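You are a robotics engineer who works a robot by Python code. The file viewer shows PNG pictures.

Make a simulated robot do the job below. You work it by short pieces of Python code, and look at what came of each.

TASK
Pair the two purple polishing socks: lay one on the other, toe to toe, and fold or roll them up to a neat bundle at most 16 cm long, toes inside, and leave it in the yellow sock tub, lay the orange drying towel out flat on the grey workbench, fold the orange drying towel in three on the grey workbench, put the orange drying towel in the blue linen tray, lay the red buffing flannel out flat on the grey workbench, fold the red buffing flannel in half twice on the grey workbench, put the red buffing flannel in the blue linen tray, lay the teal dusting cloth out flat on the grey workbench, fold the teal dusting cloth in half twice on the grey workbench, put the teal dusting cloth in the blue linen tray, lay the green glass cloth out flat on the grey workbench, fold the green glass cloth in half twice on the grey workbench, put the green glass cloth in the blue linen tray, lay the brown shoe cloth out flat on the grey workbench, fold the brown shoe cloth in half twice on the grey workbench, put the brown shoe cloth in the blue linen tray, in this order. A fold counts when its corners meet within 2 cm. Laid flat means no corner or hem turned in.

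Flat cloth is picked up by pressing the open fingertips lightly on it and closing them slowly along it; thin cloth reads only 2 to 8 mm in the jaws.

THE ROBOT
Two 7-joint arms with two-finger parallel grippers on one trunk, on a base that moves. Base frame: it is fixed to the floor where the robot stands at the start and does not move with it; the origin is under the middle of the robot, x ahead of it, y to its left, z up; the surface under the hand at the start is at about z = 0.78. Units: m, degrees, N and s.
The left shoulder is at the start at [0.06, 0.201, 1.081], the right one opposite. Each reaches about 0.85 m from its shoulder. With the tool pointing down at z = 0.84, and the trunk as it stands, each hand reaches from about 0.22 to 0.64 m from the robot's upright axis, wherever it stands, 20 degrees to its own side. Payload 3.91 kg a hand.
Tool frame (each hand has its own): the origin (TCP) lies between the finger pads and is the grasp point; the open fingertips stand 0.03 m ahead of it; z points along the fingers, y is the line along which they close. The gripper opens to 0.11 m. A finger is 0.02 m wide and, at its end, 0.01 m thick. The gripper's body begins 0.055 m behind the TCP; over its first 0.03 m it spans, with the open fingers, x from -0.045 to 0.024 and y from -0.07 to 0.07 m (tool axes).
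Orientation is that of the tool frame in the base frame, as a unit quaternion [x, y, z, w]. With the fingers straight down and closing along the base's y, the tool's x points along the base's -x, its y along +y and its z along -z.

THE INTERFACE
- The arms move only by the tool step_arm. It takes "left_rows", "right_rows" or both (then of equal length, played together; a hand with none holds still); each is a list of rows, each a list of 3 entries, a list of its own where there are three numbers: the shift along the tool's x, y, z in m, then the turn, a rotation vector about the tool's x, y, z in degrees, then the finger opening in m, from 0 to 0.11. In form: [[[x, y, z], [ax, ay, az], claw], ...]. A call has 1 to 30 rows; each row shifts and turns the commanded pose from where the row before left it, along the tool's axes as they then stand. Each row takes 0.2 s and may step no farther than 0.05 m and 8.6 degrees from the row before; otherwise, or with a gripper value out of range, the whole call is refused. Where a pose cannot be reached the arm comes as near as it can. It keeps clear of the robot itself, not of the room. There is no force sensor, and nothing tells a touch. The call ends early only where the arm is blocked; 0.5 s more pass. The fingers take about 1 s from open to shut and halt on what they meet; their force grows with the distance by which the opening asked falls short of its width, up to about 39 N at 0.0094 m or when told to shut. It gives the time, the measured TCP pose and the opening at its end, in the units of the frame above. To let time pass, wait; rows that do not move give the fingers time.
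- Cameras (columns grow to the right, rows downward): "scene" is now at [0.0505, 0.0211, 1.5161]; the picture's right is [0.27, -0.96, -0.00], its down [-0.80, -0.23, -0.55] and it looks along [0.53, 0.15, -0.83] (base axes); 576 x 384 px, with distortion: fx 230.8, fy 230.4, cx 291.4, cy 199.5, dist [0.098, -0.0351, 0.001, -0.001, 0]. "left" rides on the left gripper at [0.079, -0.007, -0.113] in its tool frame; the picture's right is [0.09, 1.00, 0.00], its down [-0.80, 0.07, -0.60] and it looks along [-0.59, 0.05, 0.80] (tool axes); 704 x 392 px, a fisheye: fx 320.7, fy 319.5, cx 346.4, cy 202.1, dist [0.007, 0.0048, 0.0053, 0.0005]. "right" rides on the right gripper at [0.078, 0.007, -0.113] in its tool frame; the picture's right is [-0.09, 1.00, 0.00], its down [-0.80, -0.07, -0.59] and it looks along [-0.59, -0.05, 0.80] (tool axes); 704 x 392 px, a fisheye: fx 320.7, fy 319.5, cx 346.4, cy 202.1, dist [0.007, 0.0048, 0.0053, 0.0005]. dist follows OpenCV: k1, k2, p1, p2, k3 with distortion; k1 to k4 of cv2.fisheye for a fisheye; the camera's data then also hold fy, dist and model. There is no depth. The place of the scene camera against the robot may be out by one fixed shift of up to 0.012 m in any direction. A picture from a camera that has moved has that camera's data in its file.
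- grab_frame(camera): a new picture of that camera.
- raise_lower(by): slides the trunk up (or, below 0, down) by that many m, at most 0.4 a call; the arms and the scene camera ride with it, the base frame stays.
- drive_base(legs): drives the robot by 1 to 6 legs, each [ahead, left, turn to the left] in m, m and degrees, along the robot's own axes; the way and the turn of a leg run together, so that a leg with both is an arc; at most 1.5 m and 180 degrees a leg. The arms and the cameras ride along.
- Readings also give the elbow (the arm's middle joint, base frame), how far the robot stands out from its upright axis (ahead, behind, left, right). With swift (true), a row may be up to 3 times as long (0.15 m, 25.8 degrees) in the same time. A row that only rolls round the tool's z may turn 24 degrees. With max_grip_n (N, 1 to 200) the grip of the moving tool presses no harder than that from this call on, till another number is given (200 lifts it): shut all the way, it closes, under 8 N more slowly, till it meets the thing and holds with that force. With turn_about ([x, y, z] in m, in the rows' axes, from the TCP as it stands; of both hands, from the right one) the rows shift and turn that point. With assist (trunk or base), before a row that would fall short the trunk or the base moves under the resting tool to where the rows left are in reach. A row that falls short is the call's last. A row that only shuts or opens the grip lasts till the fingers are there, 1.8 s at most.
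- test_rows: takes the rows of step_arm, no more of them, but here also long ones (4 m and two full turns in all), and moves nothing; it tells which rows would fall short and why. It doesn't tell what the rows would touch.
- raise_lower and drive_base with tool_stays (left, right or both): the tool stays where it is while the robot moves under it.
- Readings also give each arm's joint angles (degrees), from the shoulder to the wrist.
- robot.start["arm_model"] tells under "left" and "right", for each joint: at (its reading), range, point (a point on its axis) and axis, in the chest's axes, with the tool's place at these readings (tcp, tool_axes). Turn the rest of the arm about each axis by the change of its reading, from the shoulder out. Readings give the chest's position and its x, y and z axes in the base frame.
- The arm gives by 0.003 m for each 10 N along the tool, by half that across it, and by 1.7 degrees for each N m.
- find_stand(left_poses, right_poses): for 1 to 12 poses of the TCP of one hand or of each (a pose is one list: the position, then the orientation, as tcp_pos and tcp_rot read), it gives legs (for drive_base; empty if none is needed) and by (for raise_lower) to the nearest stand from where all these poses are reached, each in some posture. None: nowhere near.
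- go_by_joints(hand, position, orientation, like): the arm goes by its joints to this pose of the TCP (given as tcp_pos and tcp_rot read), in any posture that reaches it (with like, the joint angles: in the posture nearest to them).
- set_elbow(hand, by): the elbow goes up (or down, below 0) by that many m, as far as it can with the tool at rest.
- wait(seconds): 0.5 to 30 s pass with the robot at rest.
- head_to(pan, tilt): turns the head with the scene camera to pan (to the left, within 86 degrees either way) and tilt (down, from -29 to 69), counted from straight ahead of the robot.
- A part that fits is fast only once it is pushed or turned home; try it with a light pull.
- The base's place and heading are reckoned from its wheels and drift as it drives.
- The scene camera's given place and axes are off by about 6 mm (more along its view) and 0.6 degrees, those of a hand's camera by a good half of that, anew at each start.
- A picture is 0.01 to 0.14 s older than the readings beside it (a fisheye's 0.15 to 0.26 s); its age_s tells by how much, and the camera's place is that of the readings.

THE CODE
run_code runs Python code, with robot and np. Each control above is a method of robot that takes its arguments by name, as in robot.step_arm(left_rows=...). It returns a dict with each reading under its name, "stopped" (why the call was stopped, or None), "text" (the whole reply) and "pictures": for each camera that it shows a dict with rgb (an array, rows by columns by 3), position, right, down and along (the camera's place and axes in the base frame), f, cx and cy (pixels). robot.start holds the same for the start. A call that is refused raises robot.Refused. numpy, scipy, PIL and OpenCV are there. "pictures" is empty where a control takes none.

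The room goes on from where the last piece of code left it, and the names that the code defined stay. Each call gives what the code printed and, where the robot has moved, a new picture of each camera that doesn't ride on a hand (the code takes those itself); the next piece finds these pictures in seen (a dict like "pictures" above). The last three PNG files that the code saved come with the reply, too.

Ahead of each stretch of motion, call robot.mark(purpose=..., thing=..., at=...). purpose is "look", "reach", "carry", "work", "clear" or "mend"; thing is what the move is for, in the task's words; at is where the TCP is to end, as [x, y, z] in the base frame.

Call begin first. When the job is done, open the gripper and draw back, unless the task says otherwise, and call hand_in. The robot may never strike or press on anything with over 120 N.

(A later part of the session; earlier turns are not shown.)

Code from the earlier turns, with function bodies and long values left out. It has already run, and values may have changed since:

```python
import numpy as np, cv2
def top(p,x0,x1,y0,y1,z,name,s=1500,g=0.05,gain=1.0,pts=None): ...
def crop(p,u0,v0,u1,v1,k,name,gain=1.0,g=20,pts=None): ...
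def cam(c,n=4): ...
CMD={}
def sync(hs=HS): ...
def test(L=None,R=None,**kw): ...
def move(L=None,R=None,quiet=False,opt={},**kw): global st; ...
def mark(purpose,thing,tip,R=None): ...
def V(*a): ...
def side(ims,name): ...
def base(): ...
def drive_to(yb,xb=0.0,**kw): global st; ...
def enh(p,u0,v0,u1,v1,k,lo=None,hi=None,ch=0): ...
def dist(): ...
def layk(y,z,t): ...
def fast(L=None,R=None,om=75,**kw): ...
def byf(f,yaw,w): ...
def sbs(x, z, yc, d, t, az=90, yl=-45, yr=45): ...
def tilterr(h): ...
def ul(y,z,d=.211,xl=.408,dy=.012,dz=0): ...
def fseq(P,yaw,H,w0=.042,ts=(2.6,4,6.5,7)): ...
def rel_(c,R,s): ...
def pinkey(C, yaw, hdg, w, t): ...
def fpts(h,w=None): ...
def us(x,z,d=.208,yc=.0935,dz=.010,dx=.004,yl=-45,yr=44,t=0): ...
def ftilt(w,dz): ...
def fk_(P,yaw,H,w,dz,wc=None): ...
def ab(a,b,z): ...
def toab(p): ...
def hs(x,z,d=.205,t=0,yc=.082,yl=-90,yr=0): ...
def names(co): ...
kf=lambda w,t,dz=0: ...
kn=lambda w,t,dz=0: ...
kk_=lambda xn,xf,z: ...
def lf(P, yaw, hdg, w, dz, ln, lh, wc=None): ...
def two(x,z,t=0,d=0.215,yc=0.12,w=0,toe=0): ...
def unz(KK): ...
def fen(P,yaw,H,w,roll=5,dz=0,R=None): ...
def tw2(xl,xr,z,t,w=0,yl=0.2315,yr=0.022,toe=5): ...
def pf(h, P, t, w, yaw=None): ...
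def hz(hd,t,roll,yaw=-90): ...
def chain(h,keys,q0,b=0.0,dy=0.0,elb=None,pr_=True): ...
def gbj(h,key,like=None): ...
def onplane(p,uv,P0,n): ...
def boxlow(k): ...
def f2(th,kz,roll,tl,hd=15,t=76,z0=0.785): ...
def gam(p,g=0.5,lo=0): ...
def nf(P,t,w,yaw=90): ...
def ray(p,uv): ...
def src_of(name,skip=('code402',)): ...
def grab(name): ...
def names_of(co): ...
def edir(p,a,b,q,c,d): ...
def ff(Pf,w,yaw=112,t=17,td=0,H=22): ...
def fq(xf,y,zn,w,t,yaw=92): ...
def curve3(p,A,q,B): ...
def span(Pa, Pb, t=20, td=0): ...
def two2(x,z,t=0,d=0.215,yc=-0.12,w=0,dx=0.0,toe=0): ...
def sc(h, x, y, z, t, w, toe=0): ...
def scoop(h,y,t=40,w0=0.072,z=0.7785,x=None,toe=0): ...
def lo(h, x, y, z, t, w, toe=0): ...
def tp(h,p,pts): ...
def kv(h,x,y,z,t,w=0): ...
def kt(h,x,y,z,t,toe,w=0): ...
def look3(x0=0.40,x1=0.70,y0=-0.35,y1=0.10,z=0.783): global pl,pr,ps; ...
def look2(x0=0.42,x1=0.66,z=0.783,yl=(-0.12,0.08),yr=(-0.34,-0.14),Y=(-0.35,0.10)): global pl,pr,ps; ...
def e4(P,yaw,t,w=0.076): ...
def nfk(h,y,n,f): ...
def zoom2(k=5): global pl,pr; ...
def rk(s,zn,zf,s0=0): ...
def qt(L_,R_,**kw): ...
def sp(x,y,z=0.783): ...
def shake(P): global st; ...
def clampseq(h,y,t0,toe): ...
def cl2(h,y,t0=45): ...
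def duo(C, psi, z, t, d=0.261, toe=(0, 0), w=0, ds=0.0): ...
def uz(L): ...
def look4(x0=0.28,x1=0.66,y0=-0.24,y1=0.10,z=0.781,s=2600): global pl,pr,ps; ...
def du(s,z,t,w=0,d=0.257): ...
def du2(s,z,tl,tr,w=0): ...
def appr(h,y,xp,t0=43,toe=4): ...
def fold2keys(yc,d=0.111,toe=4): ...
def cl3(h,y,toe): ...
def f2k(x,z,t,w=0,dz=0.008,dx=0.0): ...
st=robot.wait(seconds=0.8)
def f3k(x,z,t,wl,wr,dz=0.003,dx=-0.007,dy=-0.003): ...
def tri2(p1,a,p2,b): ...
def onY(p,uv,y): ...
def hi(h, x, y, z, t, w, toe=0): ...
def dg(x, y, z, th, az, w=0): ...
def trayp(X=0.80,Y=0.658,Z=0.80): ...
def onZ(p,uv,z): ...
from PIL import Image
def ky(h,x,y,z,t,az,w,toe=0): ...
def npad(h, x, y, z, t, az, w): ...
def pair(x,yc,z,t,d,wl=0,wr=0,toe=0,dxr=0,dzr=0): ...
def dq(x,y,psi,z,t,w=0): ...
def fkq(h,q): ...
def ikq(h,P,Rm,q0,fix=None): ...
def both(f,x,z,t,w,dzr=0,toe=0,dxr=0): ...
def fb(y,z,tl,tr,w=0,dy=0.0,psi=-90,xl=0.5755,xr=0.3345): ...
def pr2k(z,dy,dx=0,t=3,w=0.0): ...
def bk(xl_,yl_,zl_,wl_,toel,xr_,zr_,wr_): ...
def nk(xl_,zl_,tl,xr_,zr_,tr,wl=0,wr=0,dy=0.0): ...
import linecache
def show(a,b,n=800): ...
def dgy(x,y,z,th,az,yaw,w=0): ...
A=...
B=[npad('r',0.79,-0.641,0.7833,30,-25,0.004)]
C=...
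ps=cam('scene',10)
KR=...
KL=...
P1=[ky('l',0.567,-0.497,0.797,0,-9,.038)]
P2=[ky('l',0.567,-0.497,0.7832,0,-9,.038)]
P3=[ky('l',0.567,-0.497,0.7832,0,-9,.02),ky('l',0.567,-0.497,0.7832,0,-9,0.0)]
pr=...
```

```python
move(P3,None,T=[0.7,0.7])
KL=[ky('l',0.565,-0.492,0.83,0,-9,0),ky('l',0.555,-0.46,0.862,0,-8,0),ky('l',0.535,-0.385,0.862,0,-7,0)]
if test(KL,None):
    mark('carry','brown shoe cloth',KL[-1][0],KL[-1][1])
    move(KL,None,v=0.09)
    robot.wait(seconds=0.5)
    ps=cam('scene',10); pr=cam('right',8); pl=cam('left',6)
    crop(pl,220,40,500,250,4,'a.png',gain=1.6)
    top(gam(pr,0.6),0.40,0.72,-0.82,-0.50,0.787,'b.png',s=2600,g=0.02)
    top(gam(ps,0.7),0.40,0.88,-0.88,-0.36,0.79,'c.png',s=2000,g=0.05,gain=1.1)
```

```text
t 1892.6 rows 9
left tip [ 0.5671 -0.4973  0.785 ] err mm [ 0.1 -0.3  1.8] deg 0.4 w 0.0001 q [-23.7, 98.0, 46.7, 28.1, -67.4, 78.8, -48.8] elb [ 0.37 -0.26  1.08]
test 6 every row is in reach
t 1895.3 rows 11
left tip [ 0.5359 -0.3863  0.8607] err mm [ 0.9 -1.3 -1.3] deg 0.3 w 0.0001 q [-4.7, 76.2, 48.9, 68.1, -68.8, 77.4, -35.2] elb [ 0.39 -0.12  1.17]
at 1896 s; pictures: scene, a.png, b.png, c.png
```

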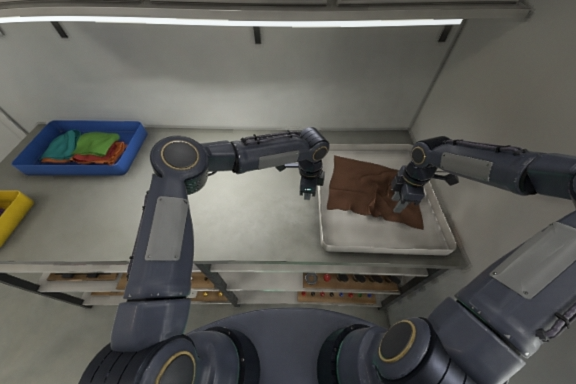

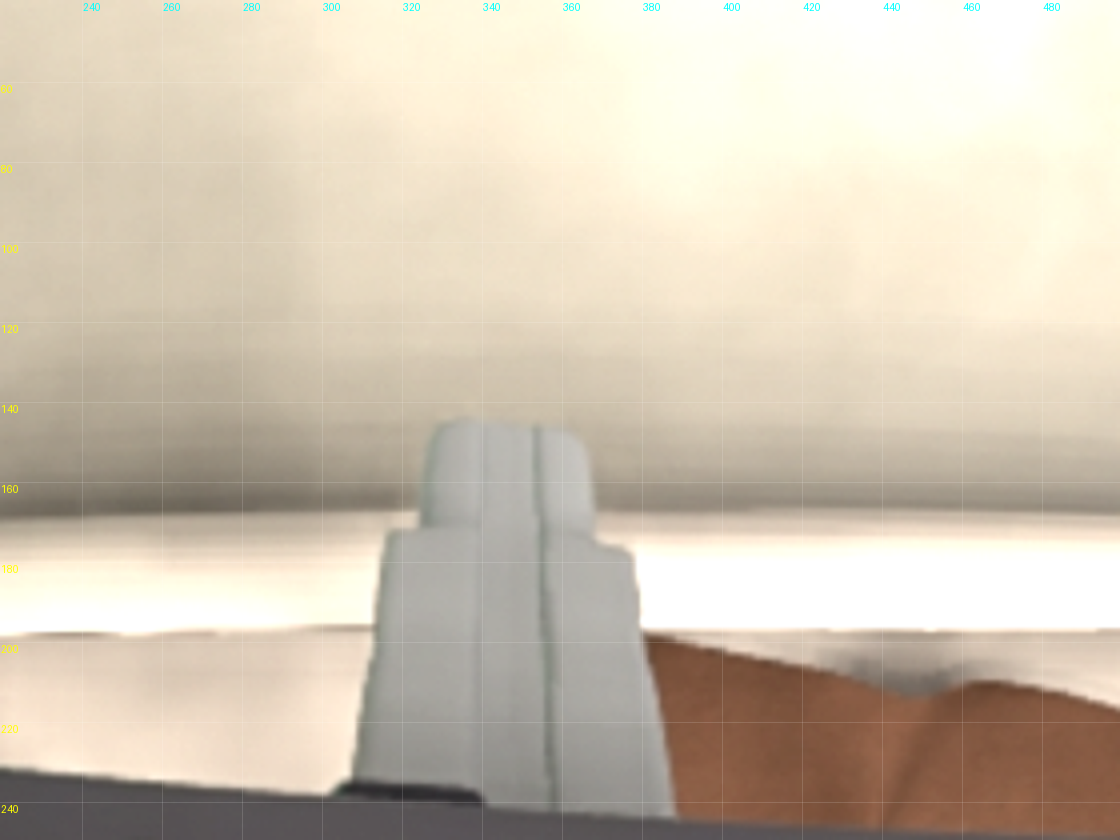

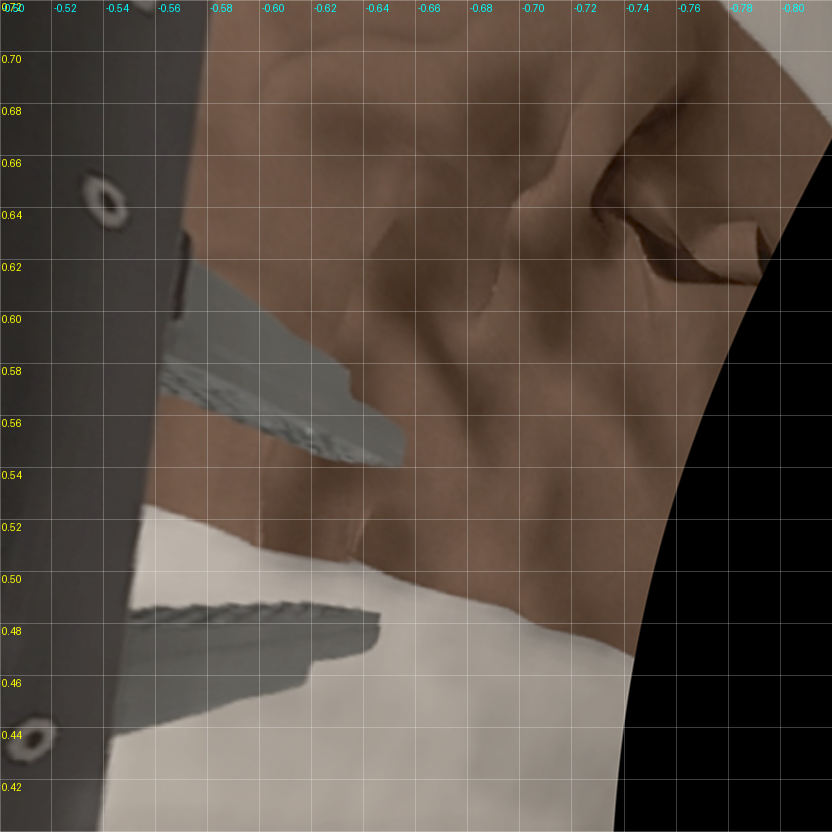

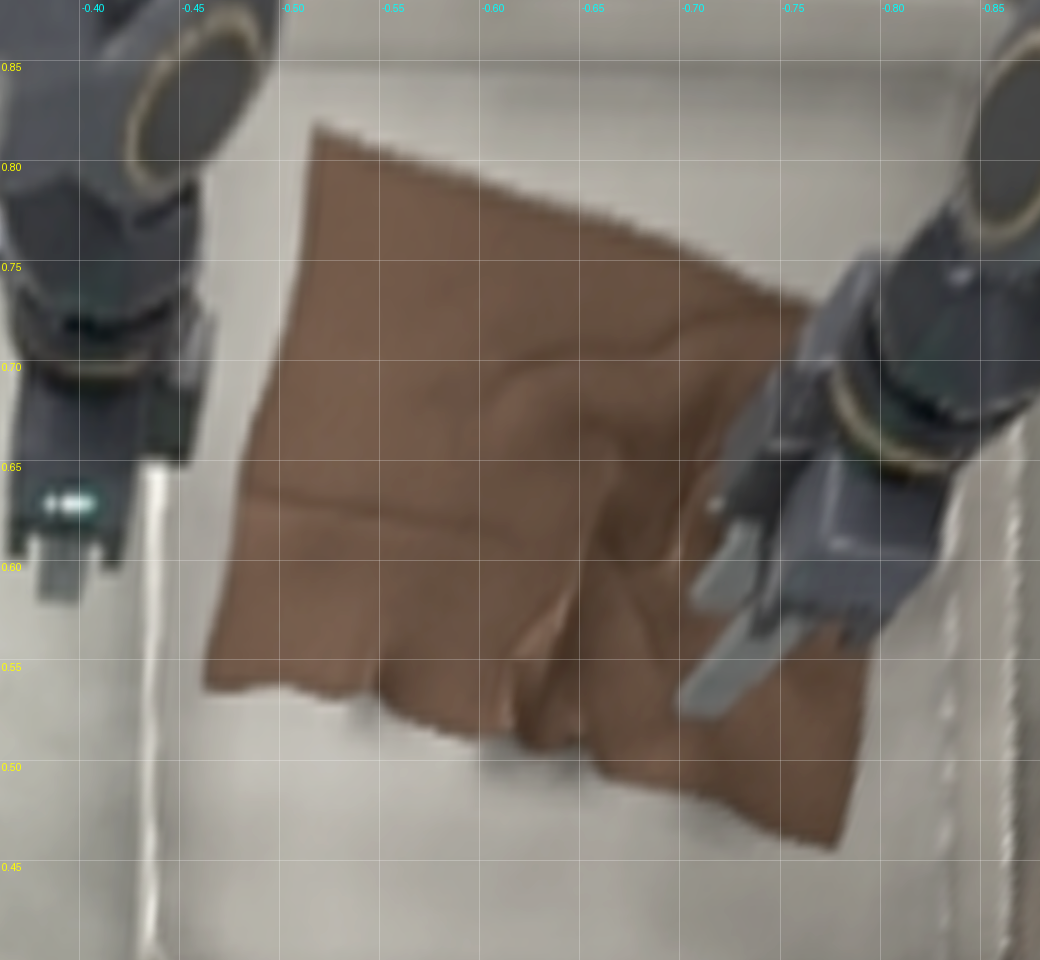

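```python
import re
ks=[k for k in linecache.cache if k.startswith('code')]
srcs=[(k,''.join(linecache.cache[k][2])) for k in ks]
out=[]
for i,(k,s) in enumerate(srcs):
    if 'move(' in s and 'linecache' not in s and ('red buffing' in s or 'teal dusting' in s or 'orange drying' in s) and re.search(r"0\.78[2-4]\d*",s) and re.search(r'T=\[',s):
        out.append(i)
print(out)
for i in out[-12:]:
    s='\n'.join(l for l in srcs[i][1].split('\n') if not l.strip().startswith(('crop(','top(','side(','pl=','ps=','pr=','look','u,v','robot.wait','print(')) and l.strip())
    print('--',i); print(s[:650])
```

```text
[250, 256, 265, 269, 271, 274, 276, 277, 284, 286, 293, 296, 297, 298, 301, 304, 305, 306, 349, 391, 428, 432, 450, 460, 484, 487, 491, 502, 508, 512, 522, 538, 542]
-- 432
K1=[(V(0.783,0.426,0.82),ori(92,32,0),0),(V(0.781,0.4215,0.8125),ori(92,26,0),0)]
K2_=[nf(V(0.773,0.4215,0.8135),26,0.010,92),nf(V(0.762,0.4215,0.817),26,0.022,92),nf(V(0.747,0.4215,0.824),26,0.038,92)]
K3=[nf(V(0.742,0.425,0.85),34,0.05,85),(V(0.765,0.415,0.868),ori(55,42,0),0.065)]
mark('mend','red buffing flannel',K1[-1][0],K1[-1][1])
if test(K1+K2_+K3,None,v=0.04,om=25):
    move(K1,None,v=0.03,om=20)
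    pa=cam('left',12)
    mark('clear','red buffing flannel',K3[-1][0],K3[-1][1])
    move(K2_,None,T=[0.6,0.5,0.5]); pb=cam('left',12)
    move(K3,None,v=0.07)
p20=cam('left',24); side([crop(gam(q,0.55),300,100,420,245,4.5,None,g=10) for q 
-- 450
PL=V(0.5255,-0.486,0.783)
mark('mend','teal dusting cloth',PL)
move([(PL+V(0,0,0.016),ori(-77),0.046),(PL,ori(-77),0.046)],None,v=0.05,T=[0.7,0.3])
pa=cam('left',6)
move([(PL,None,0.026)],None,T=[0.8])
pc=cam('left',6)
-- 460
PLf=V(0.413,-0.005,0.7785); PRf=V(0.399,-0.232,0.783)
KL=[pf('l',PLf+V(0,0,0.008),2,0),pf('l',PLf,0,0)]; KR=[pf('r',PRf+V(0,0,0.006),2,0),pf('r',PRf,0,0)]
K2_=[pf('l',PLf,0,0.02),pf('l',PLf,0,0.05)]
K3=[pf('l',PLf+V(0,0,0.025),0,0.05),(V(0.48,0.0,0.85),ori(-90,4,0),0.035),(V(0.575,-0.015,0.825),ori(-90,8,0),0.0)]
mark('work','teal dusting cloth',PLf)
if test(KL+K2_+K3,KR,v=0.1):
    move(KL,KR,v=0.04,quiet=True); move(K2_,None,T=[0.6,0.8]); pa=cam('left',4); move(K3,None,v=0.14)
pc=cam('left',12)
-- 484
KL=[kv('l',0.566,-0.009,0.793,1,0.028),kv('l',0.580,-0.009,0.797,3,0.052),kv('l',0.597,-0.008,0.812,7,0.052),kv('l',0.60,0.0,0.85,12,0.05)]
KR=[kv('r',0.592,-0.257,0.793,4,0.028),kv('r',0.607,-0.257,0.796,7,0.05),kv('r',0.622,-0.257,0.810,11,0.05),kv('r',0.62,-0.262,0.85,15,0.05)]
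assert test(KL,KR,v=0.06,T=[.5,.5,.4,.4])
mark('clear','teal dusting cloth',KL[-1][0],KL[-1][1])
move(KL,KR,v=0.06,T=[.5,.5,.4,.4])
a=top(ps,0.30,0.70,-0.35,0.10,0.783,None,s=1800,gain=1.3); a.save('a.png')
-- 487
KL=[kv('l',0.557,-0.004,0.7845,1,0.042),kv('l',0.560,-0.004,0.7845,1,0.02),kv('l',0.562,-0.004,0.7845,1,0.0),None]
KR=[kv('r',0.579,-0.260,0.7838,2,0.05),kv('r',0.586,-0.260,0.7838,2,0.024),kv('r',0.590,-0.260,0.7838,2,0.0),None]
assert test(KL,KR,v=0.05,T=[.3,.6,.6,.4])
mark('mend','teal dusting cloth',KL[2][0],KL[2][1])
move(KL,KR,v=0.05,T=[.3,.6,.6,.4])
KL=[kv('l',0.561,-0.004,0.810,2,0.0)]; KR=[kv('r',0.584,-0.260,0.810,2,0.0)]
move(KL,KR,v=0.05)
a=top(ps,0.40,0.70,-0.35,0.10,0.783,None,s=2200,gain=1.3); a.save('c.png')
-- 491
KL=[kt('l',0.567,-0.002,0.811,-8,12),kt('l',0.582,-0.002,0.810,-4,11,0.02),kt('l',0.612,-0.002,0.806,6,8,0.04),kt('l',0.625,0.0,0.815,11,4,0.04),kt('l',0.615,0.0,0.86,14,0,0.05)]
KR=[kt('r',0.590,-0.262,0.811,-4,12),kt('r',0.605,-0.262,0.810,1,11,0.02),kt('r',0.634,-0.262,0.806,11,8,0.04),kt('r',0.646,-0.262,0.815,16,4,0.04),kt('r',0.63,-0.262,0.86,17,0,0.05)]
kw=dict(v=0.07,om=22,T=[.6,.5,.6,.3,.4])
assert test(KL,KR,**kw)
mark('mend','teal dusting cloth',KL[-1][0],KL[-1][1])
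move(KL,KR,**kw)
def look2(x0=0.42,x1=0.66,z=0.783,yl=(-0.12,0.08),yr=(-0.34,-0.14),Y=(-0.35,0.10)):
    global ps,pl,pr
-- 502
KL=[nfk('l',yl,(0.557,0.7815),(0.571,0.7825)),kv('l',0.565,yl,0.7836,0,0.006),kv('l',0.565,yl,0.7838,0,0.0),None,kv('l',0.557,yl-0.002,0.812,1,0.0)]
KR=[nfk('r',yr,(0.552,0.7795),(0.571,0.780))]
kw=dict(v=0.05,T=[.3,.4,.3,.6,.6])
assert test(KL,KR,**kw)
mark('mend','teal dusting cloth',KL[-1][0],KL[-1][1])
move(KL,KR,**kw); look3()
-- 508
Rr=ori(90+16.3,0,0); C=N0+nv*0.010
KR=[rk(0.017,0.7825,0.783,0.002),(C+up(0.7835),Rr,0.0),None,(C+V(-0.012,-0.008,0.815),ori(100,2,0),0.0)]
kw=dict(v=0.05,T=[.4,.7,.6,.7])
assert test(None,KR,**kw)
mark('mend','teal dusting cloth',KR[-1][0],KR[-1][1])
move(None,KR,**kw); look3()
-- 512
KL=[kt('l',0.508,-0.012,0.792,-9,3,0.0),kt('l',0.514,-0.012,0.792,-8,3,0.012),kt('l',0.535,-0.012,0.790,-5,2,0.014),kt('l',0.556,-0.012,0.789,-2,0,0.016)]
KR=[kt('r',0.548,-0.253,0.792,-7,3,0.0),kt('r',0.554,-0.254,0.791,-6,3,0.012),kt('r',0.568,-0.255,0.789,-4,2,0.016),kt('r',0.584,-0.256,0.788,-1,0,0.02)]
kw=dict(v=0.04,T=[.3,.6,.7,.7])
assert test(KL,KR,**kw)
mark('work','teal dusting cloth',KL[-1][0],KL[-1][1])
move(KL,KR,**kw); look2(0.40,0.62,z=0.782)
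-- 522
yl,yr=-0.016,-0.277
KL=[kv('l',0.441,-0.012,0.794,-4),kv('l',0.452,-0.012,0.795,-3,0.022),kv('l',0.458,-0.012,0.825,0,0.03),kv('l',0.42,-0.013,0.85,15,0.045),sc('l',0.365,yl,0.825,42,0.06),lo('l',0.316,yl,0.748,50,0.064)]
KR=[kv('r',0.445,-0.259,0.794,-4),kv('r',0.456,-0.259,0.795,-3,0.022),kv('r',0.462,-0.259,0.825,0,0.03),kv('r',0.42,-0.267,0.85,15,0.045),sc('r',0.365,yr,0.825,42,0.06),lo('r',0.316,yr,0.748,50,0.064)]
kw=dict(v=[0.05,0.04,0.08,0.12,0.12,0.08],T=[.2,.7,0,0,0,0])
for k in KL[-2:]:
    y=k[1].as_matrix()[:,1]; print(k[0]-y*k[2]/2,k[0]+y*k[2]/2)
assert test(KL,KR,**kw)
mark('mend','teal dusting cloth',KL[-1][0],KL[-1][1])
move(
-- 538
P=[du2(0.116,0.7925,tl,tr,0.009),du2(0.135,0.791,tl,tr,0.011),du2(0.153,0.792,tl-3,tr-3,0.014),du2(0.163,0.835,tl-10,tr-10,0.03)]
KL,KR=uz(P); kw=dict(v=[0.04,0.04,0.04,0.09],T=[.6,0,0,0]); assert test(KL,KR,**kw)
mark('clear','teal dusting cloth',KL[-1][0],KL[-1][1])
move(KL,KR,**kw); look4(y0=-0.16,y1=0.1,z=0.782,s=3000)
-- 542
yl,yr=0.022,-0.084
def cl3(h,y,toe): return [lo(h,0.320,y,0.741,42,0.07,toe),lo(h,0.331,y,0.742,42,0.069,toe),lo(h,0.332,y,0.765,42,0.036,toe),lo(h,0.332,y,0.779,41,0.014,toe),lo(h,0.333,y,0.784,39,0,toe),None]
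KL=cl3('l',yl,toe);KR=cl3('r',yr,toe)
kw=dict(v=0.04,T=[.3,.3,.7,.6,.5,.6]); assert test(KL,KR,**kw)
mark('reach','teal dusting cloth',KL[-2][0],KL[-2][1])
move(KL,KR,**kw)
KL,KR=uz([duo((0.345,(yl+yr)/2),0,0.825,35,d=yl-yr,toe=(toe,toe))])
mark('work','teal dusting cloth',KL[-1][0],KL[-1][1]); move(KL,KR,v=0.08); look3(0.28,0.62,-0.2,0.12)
at 1896 s; pictures: none, as the robot has not moved
```

```python
cL=(0.584,-0.495)
KL=[ky('l',0.555,-0.45,0.86,0,-8,0.04),ky('l',0.58,-0.492,0.83,0,-9,0.054),ky('l',*cL,0.797,0,-9,0.054)]
P2=[ky('l',*cL,0.782,0,-9,0.054)]
P3=[ky('l',*cL,0.782,0,-9,0.036)]
if test(KL+P2,None):
    mark('mend','brown shoe cloth',P2[-1][0],P2[-1][1])
    move(KL,None,v=0.13,quiet=True); move(P2,None,v=0.03)
    pa=cam('left',4)
    move(P3,None,T=[0.6])
    pl=cam('left',6)
    side([crop(gam(q,0.8),220,60,480,240,3,None,g=20) for q in (pa,pl)],'a.png')
```

```text
test 7 every row is in reach
t 1899.0 rows 4
left tip [ 0.5838 -0.4957  0.7852] err mm [-0.2 -0.7  3.2] deg 0.4 w 0.0545 q [-27.2, 101.5, 47.5, 16.1, -66.8, 81.5, -55.5] elb [ 0.36 -0.28  1.07]
t 1900.6 rows 5
left tip [ 0.5837 -0.4959  0.7852] err mm [-0.3 -0.9  3.2] deg 0.2 w 0.0353 q [-27.0, 101.4, 47.5, 16.5, -66.7, 81.3, -55.6] elb [ 0.36 -0.28  1.07]
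at 1901 s; pictures: scene, a.png
```

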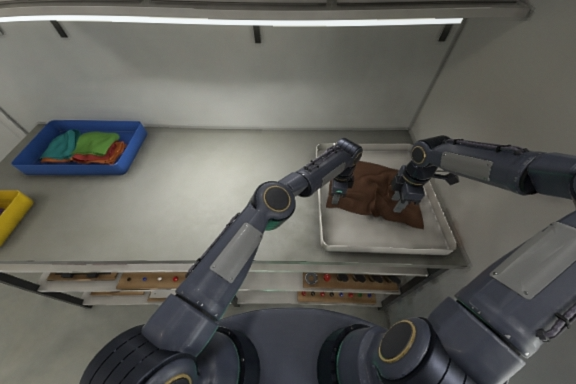

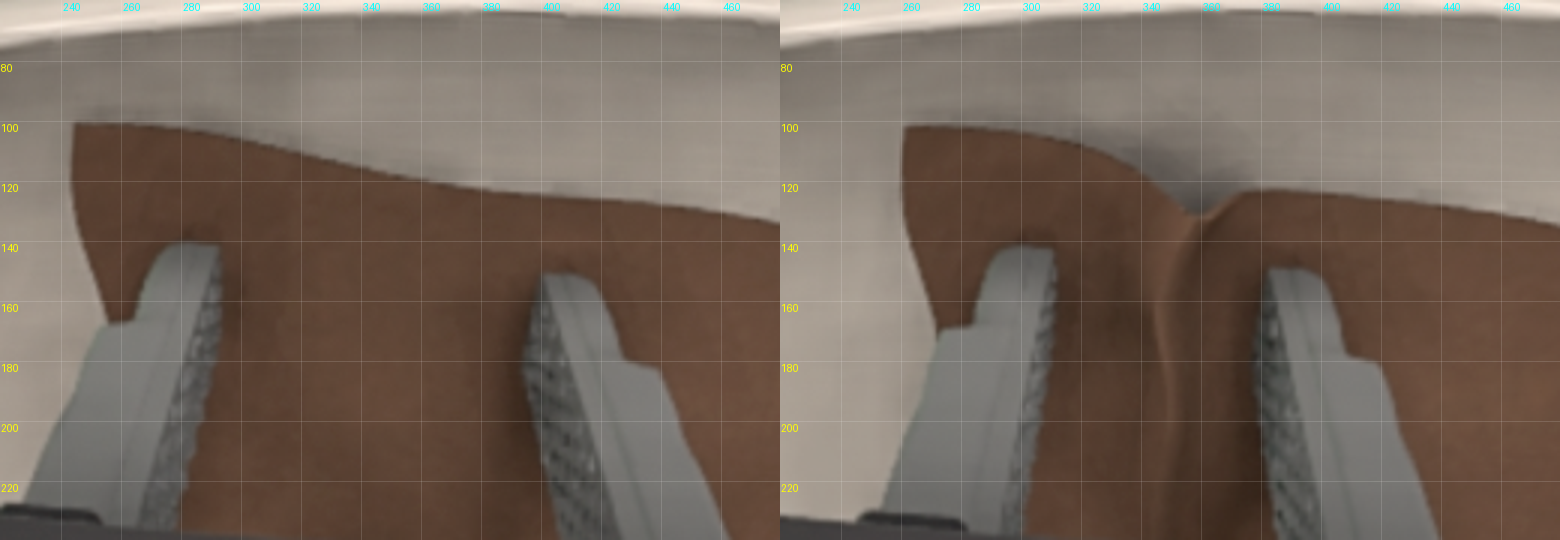

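```python
move([ky('l',*cL,0.7835,0,-9,0.0)],None,T=[0.6])
wl_=st['left_opening'] if 'left_opening' in st else None
print([k for k in st if 'left' in k])
pl=cam('left',6); crop(gam(pl,0.8),260,60,440,240,4,'a.png')
```

```text
t 1902.9 rows 5
left tip [ 0.5836 -0.4953  0.7849] err mm [-0.4 -0.3  1.4] deg 0.4 w 0.0022 q [-26.6, 101.0, 47.3, 17.4, -66.7, 81.1, -55.1] elb [ 0.36 -0.28  1.07]
['left_tcp_pos', 'left_tcp_rot', 'left_width', 'left_joint angles', 'left_elbow', "left joints allow a turn about the tool's z of", 'trunk travel left (down, up)']
at 1903 s; pictures: scene, a.png
```

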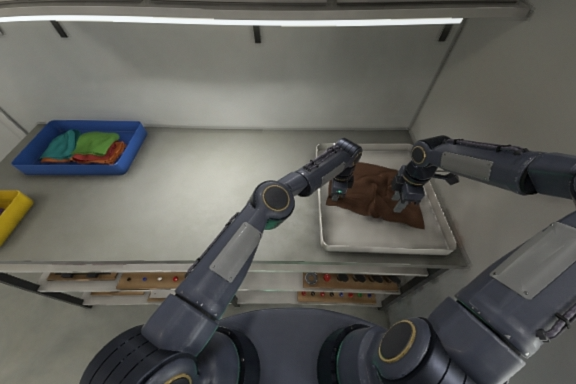

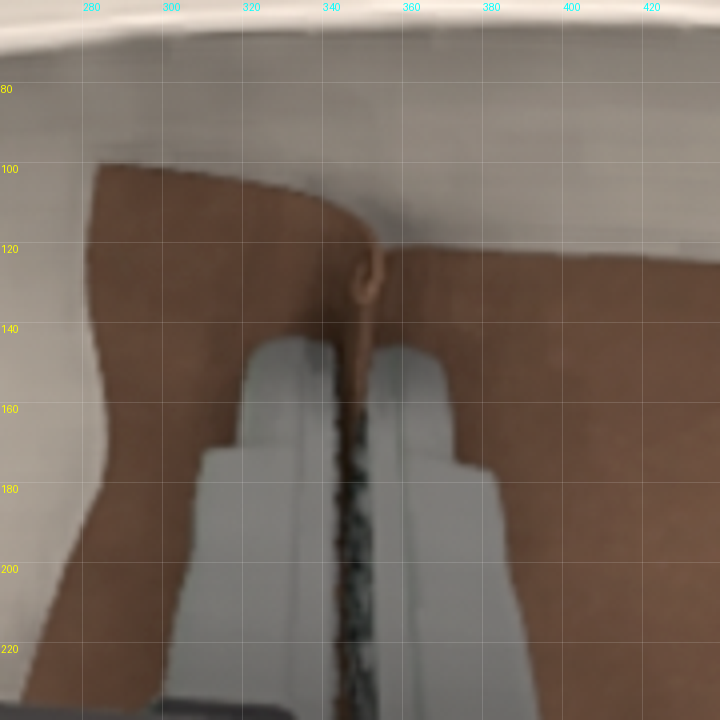

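```python
KL=[ky('l',0.578,-0.49,0.83,0,-9,0),ky('l',0.565,-0.46,0.865,0,-8,0),ky('l',0.55,-0.385,0.868,0,-7,0)]
if test(KL,None):
    mark('carry','brown shoe cloth',KL[-1][0],KL[-1][1])
    move(KL,None,v=0.09)
    robot.wait(seconds=0.5)
    ps=cam('scene',10); pr=cam('right',8); pl=cam('left',6)
    top(gam(pr,0.6),0.40,0.72,-0.82,-0.50,0.787,'b.png',s=2600,g=0.02)
    top(gam(ps,0.7),0.40,0.88,-0.88,-0.36,0.79,'c.png',s=2000,g=0.05,gain=1.1)
```

```text
test 6 every row is in reach
t 1905.7 rows 11
left tip [ 0.5497 -0.387   0.8683] err mm [-0.3 -2.   0.3] deg 0.3 w 0.0022 q [-5.5, 77.0, 50.1, 63.5, -68.6, 79.8, -37.9] elb [ 0.39 -0.12  1.16]
at 1906 s; pictures: scene, b.png, c.png
```

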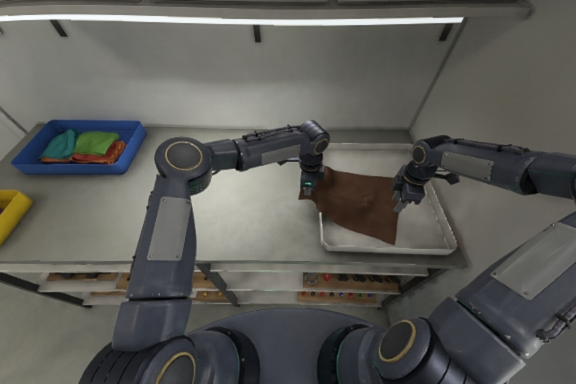

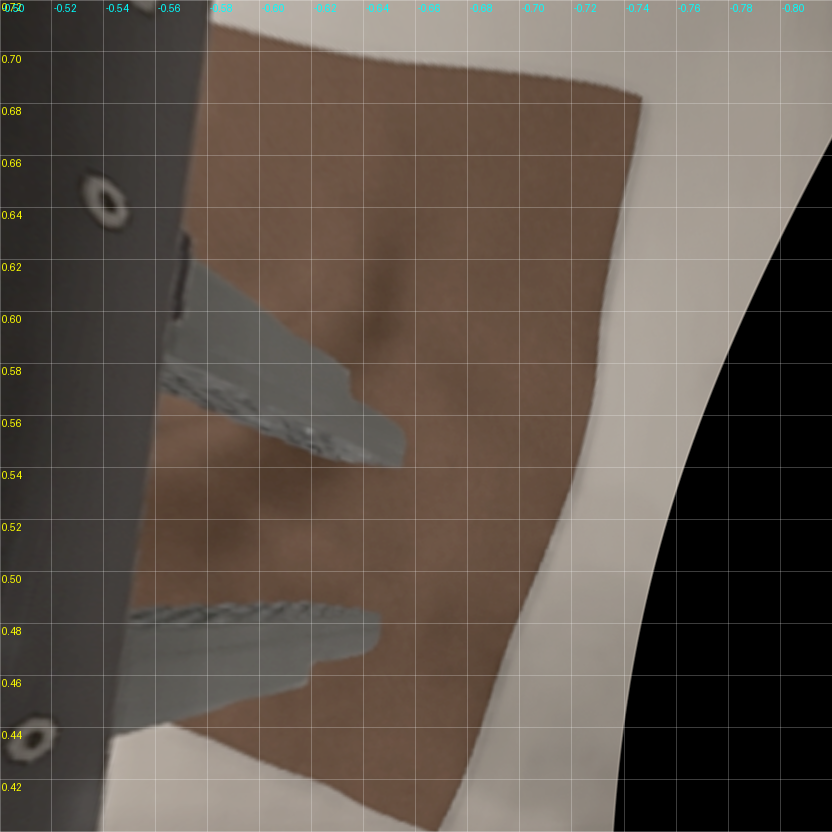

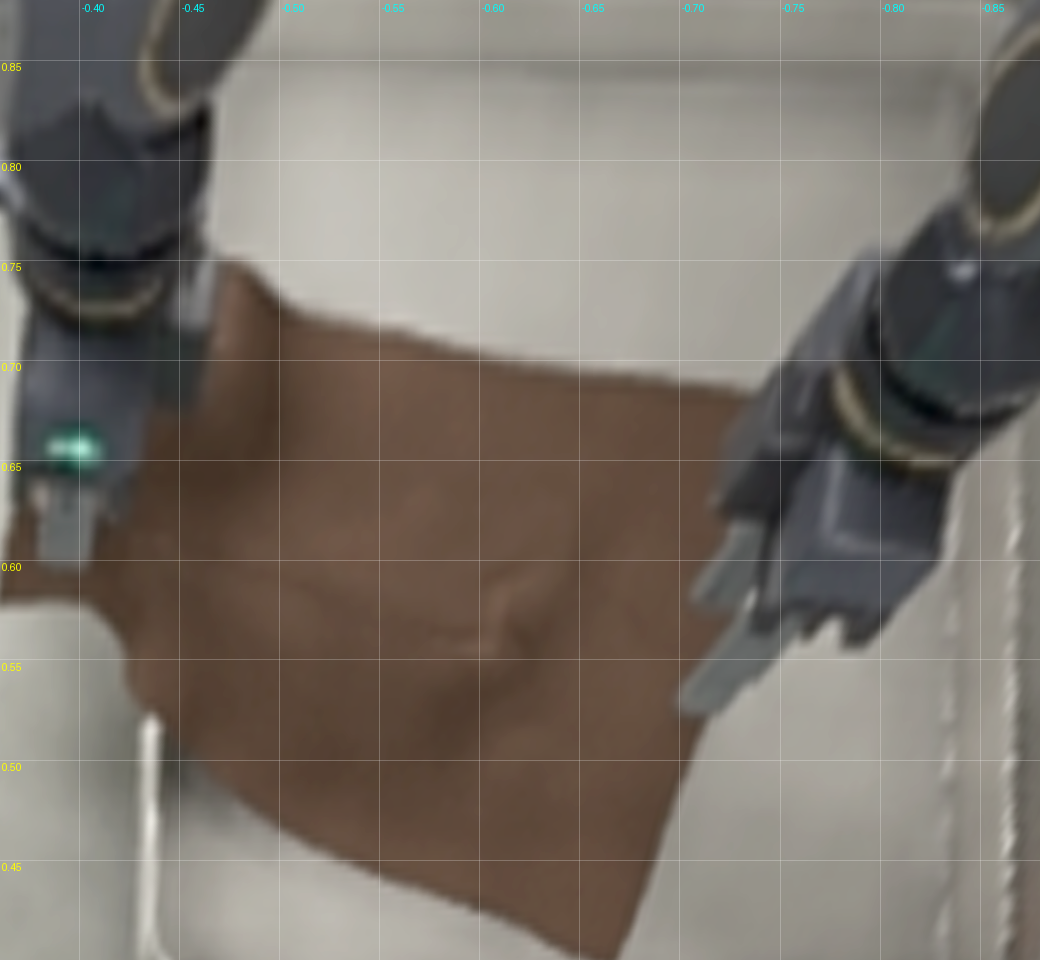

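```python
cR=(0.454,-0.663)
KR=[ky('r',0.465,-0.666,0.835,0,-19,0.052),ky('r',*cR,0.797,0,-21,0.052)]
P2=[ky('r',*cR,0.7823,0,-21,0.052)]
P3=[ky('r',*cR,0.7823,0,-21,0.035)]
if test(None,KR+P2):
    mark('reach','brown shoe cloth',P2[-1][0],P2[-1][1])
    move(None,KR,v=0.10,quiet=True); move(None,P2,v=0.03)
    pa=cam('right',4)
    move(None,P3,T=[0.6])
    pr=cam('right',6)
    side([crop(gam(q,0.8),220,60,480,240,3,None,g=20) for q in (pa,pr)],'a.png')
```

```text
test 5 every row is in reach
t 1908.9 rows 4
right tip [ 0.4554 -0.6645  0.7862] err mm [ 1.4 -1.5  3.9] deg 0.2 w 0.0515 q [41.0, 46.1, 26.4, 101.0, -58.8, 44.4, -45.0] elb [ 0.26 -0.75  1.24]
t 1911.1 rows 5
right tip [ 0.4556 -0.6645  0.7862] err mm [ 1.6 -1.5  3.9] deg 0.1 w 0.0346 q [40.8, 46.0, 26.2, 101.1, -59.0, 44.3, -44.8] elb [ 0.25 -0.76  1.25]
at 1911 s; pictures: scene, a.png
```

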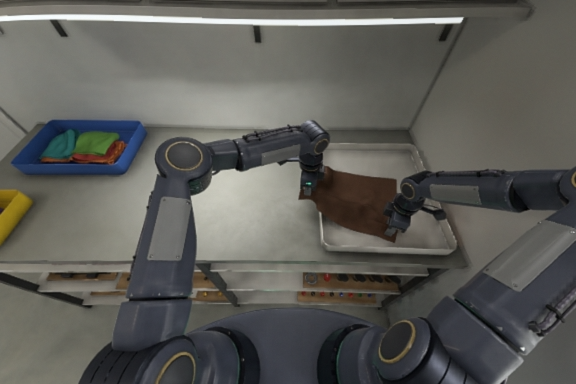

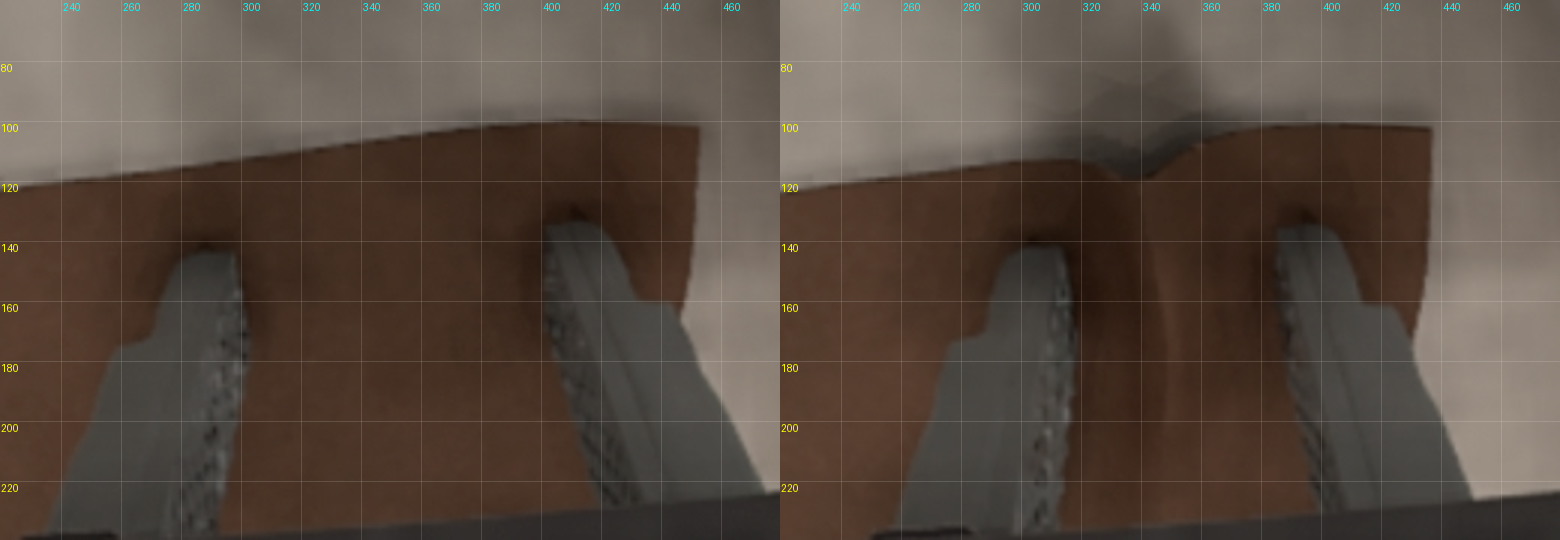

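```python
move(None,[ky('r',*cR,0.7842,0,-21,0.0)],T=[0.6])
print(st['left_width'],st['right_width'])
if st['right_width']>0.001:
    KL=[ky('l',0.548,-0.383,0.875,1,-7,0),ky('l',0.54,-0.372,0.92,6,-4,0)]
    KR=[ky('r',0.462,-0.66,0.84,1,-17,0),ky('r',0.50,-0.655,0.915,6,-7,0)]
    a,b=uz([pair(0.555,-0.48,1.01,15,0.288),pair(0.61,-0.42,1.085,24,0.29),pair(0.70,-0.35,1.09,33,0.292),pair(0.76,-0.32,1.085,38,0.292)])
    if test(KL+a,KR+b):
        mark('carry','brown shoe cloth',a[-1][0],a[-1][1])
        move(KL+a,KR+b,v=0.14)
        robot.wait(seconds=0.5)
        ps=cam('scene',8); pr=cam('right',4); pl=cam('left',4)
        crop(ps,200,60,400,220,6,'a.png',gain=1.4)
        side([Image.fromarray(gam(pl,0.7)['rgb'].astype(np.uint8)),Image.fromarray(gam(pr,0.6)['rgb'].astype(np.uint8))],'c.png')
```

```text
t 1918.1 rows 5
right tip [ 0.4557 -0.6649  0.7862] err mm [ 1.7 -1.9  2. ] deg 0.1 w 0.0028 q [40.9, 45.9, 26.2, 101.0, -58.9, 44.3, -45.0] elb [ 0.25 -0.75  1.25]
0.0022 0.0028
test 15 every row is in reach
t 1923.6 rows 21
left tip [ 0.7588 -0.1761  1.0849] err mm [-1.2 -2.1 -0.1] deg 0.0 w 0.0022 q [8.1, 58.0, 54.1, 51.8, -80.8, 64.2, -56.4] elb [ 0.34 -0.02  1.23]
right tip [ 0.7605 -0.4674  1.0855] err mm [ 0.5 -1.4  0.5] deg 0.2 w 0.0028 q [4.6, 52.5, 38.7, 53.5, -67.7, 57.8, -56.9] elb [ 0.34 -0.61  1.26]
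at 1926 s; pictures: scene, a.png, c.png
```

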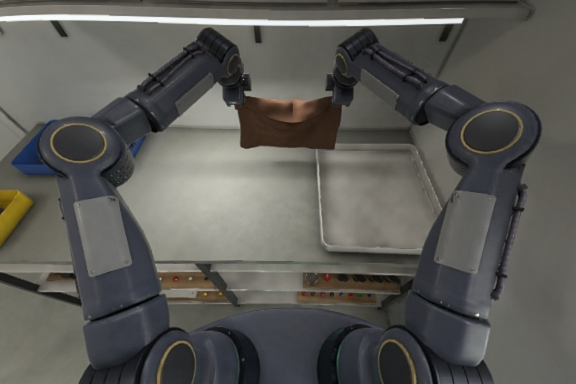

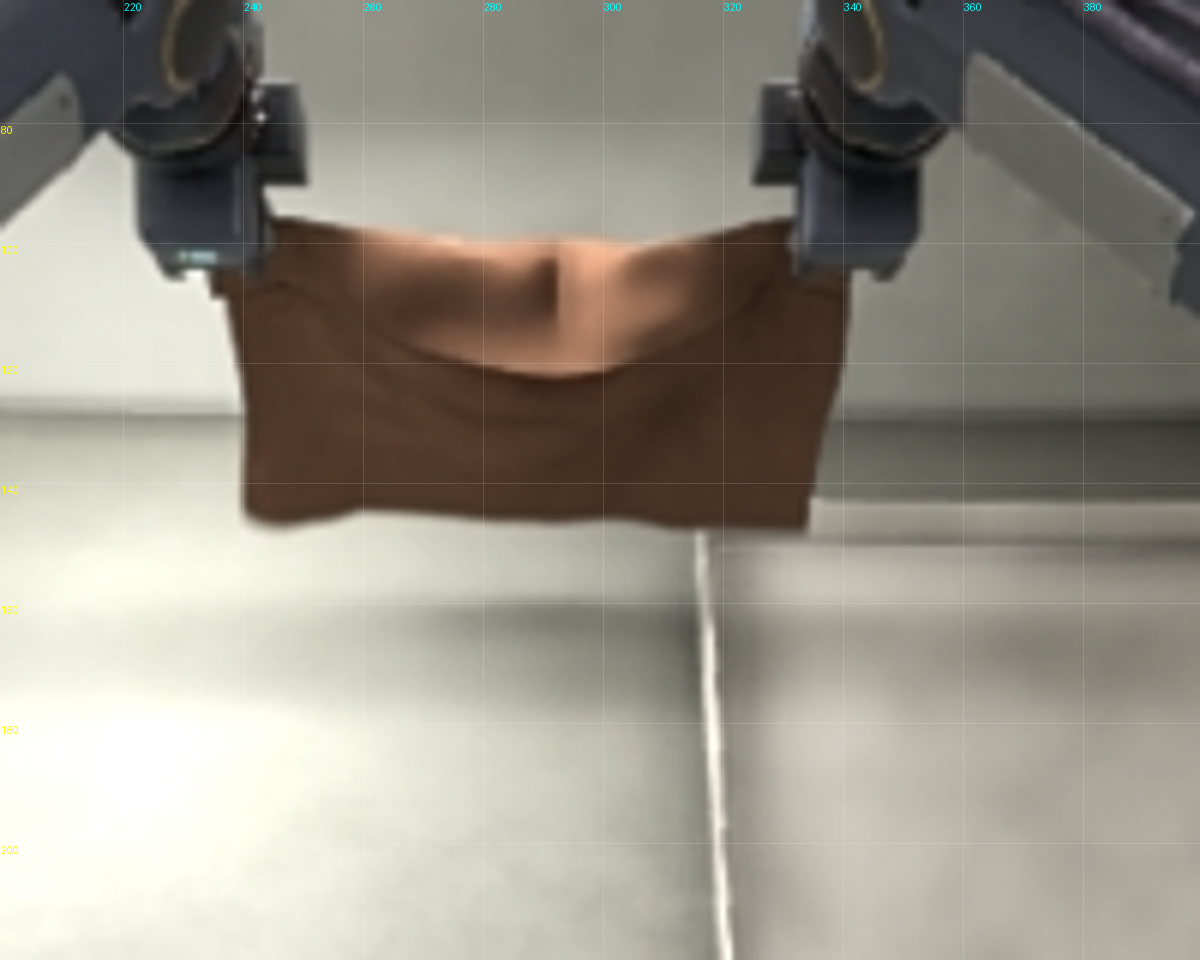

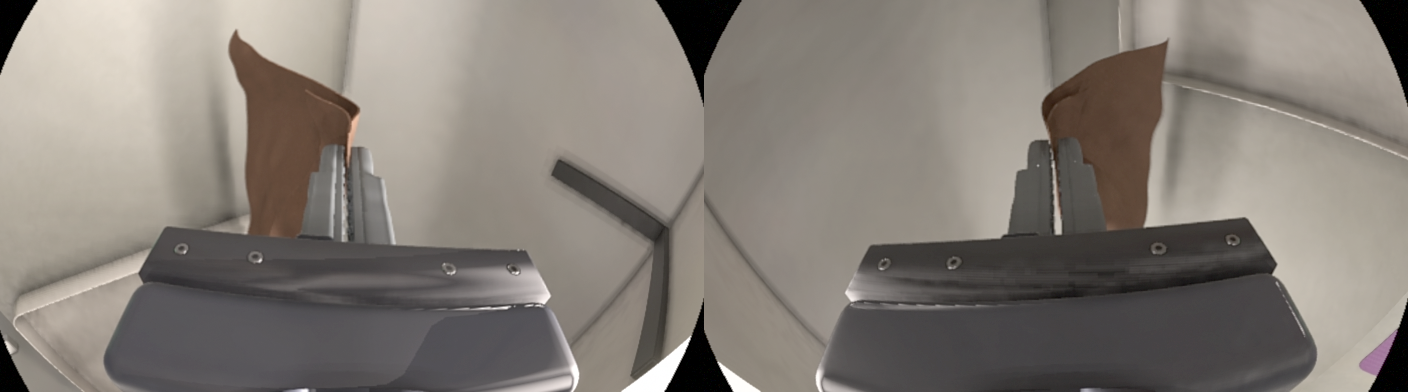

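```python
mark('carry','brown shoe cloth',V(0.665,0.02,1.085),CMD['left'][1])
r=drive_to(-0.1235,xb=-0.093); sync()
robot.wait(seconds=1.0)
ps=cam('scene',8); pr=cam('right',4); pl=cam('left',4)
crop(ps,220,80,360,170,8,'a.png',gain=1.4)
side([crop(gam(pl,0.7),180,10,400,250,3,None,g=20),crop(gam(pr,0.7),300,10,520,250,3,None,g=20)],'b.png')
```

```text
stopped None t 1927.7 base [-0.0934 -0.1283  1.1   ]
left tip [0.6674 0.0216 1.0844] err mm [-1.2 -2.1 -0.1] deg 0.0 w 0.0022 q [8.1, 58.0, 54.1, 51.8, -80.8, 64.1, -56.4] elb [0.25 0.18 1.23]
right tip [ 0.6668 -0.2686  1.0854] err mm [ 0.5 -1.4  0.5] deg 0.2 w 0.0028 q [4.6, 52.6, 38.7, 53.4, -67.7, 57.9, -57.0] elb [ 0.24 -0.41  1.27]
at 1930 s; pictures: scene, a.png, b.png
```

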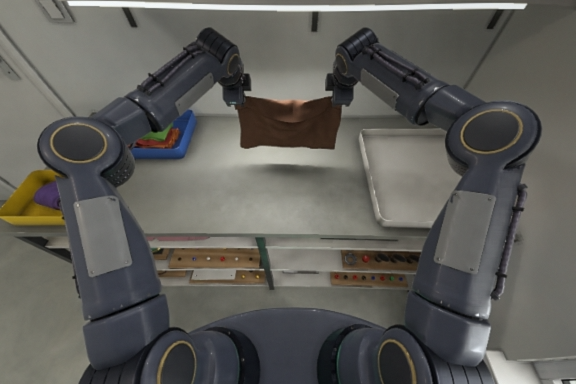

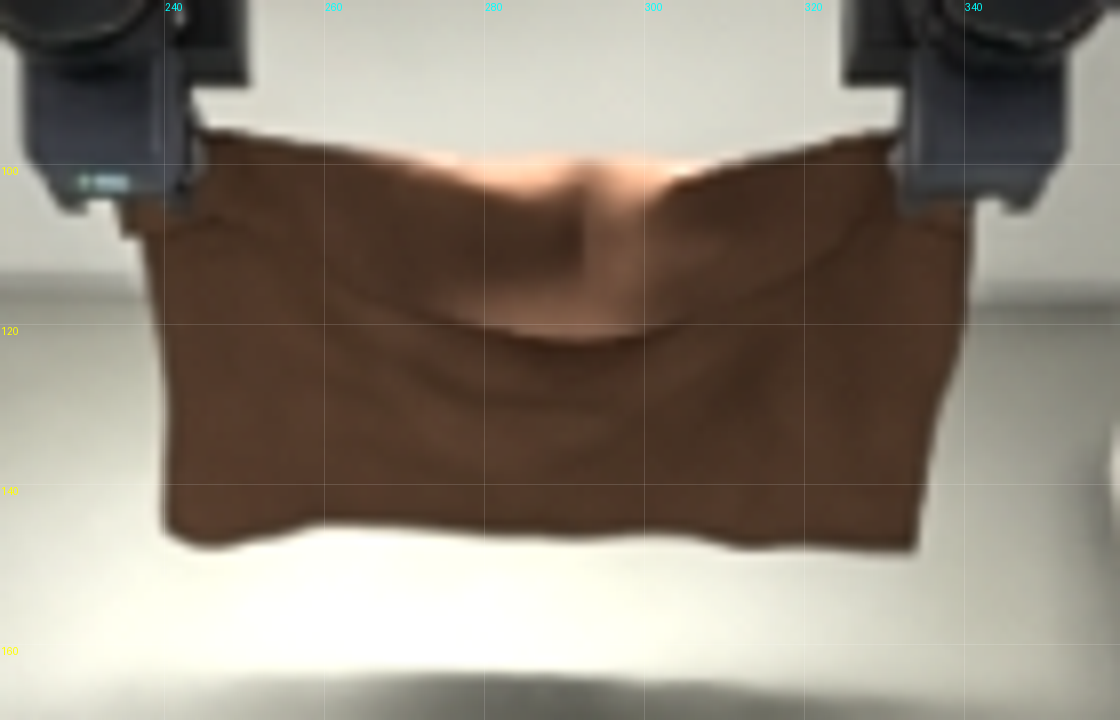

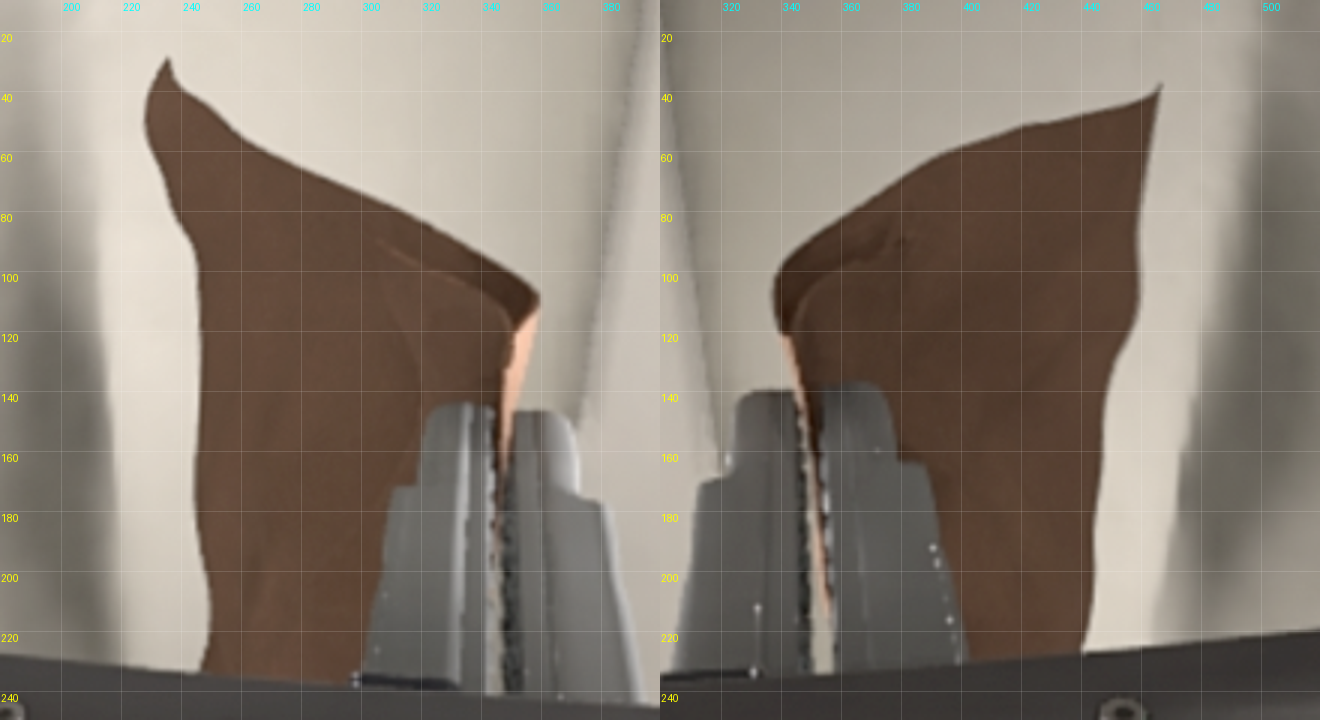

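```python
a,_=tri2(ps,(240,145.5),pl,(235,29)); b,_2=tri2(ps,(334,148.3),pr,(467,37)); print(a,_,b,_2,np.linalg.norm(a-b))
H=1.085-(a[2]+b[2])/2; print('hang',H)
yc=-0.123; d0=0.294
dz=H-0.205
L1=[pair(0.685,yc,1.035+dz,38,d0),pair(0.665,yc,0.987+dz,36,d0),pair(0.60,yc,0.928+dz*0.8,30,d0),pair(0.535,yc,0.872+dz*0.5,20,d0),pair(0.51,yc,0.858+dz*0.3,12,d0)]
KL,KR=uz(L1)
if 0.19<H<0.26 and test(KL,KR):
    mark('work','brown shoe cloth',KL[-1][0],KL[-1][1])
    move(KL[:1],KR[:1],v=0.07,quiet=True); move(KL[1:],KR[1:],v=0.11)
    robot.wait(seconds=0.5)
    ps=cam('scene',8); pr=cam('right',4); pl=cam('left',4)
    top(gam(ps,0.8),0.36,0.74,-0.36,0.12,0.781,'a.png',s=2000,gain=1.2)
    side([crop(gam(pl,0.7),220,10,540,250,2.5,None,g=20),crop(gam(pr,0.7),160,10,480,250,2.5,None,g=20)],'b.png')
```

```text
[0.6862 0.0696 0.8745] 0.0006 [ 0.6794 -0.3014  0.8679] 0.0022 0.3711210045254782
hang 0.2138
test 10 every row is in reach
t 1934.8 rows 13
left tip [0.5085 0.0239 0.8609] err mm [-1.5 -0.1  0.3] deg 0.3 w 0.0022 q [20.7, 62.4, 47.2, 81.8, -76.0, 63.2, -41.7] elb [0.25 0.23 1.19]
right tip [ 0.5117 -0.2709  0.86  ] err mm [ 1.7 -0.9 -0.7] deg 0.1 w 0.0028 q [13.9, 56.1, 32.2, 82.7, -63.9, 53.7, -44.5] elb [ 0.25 -0.45  1.24]
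at 1935 s; pictures: scene, a.png, b.png
```

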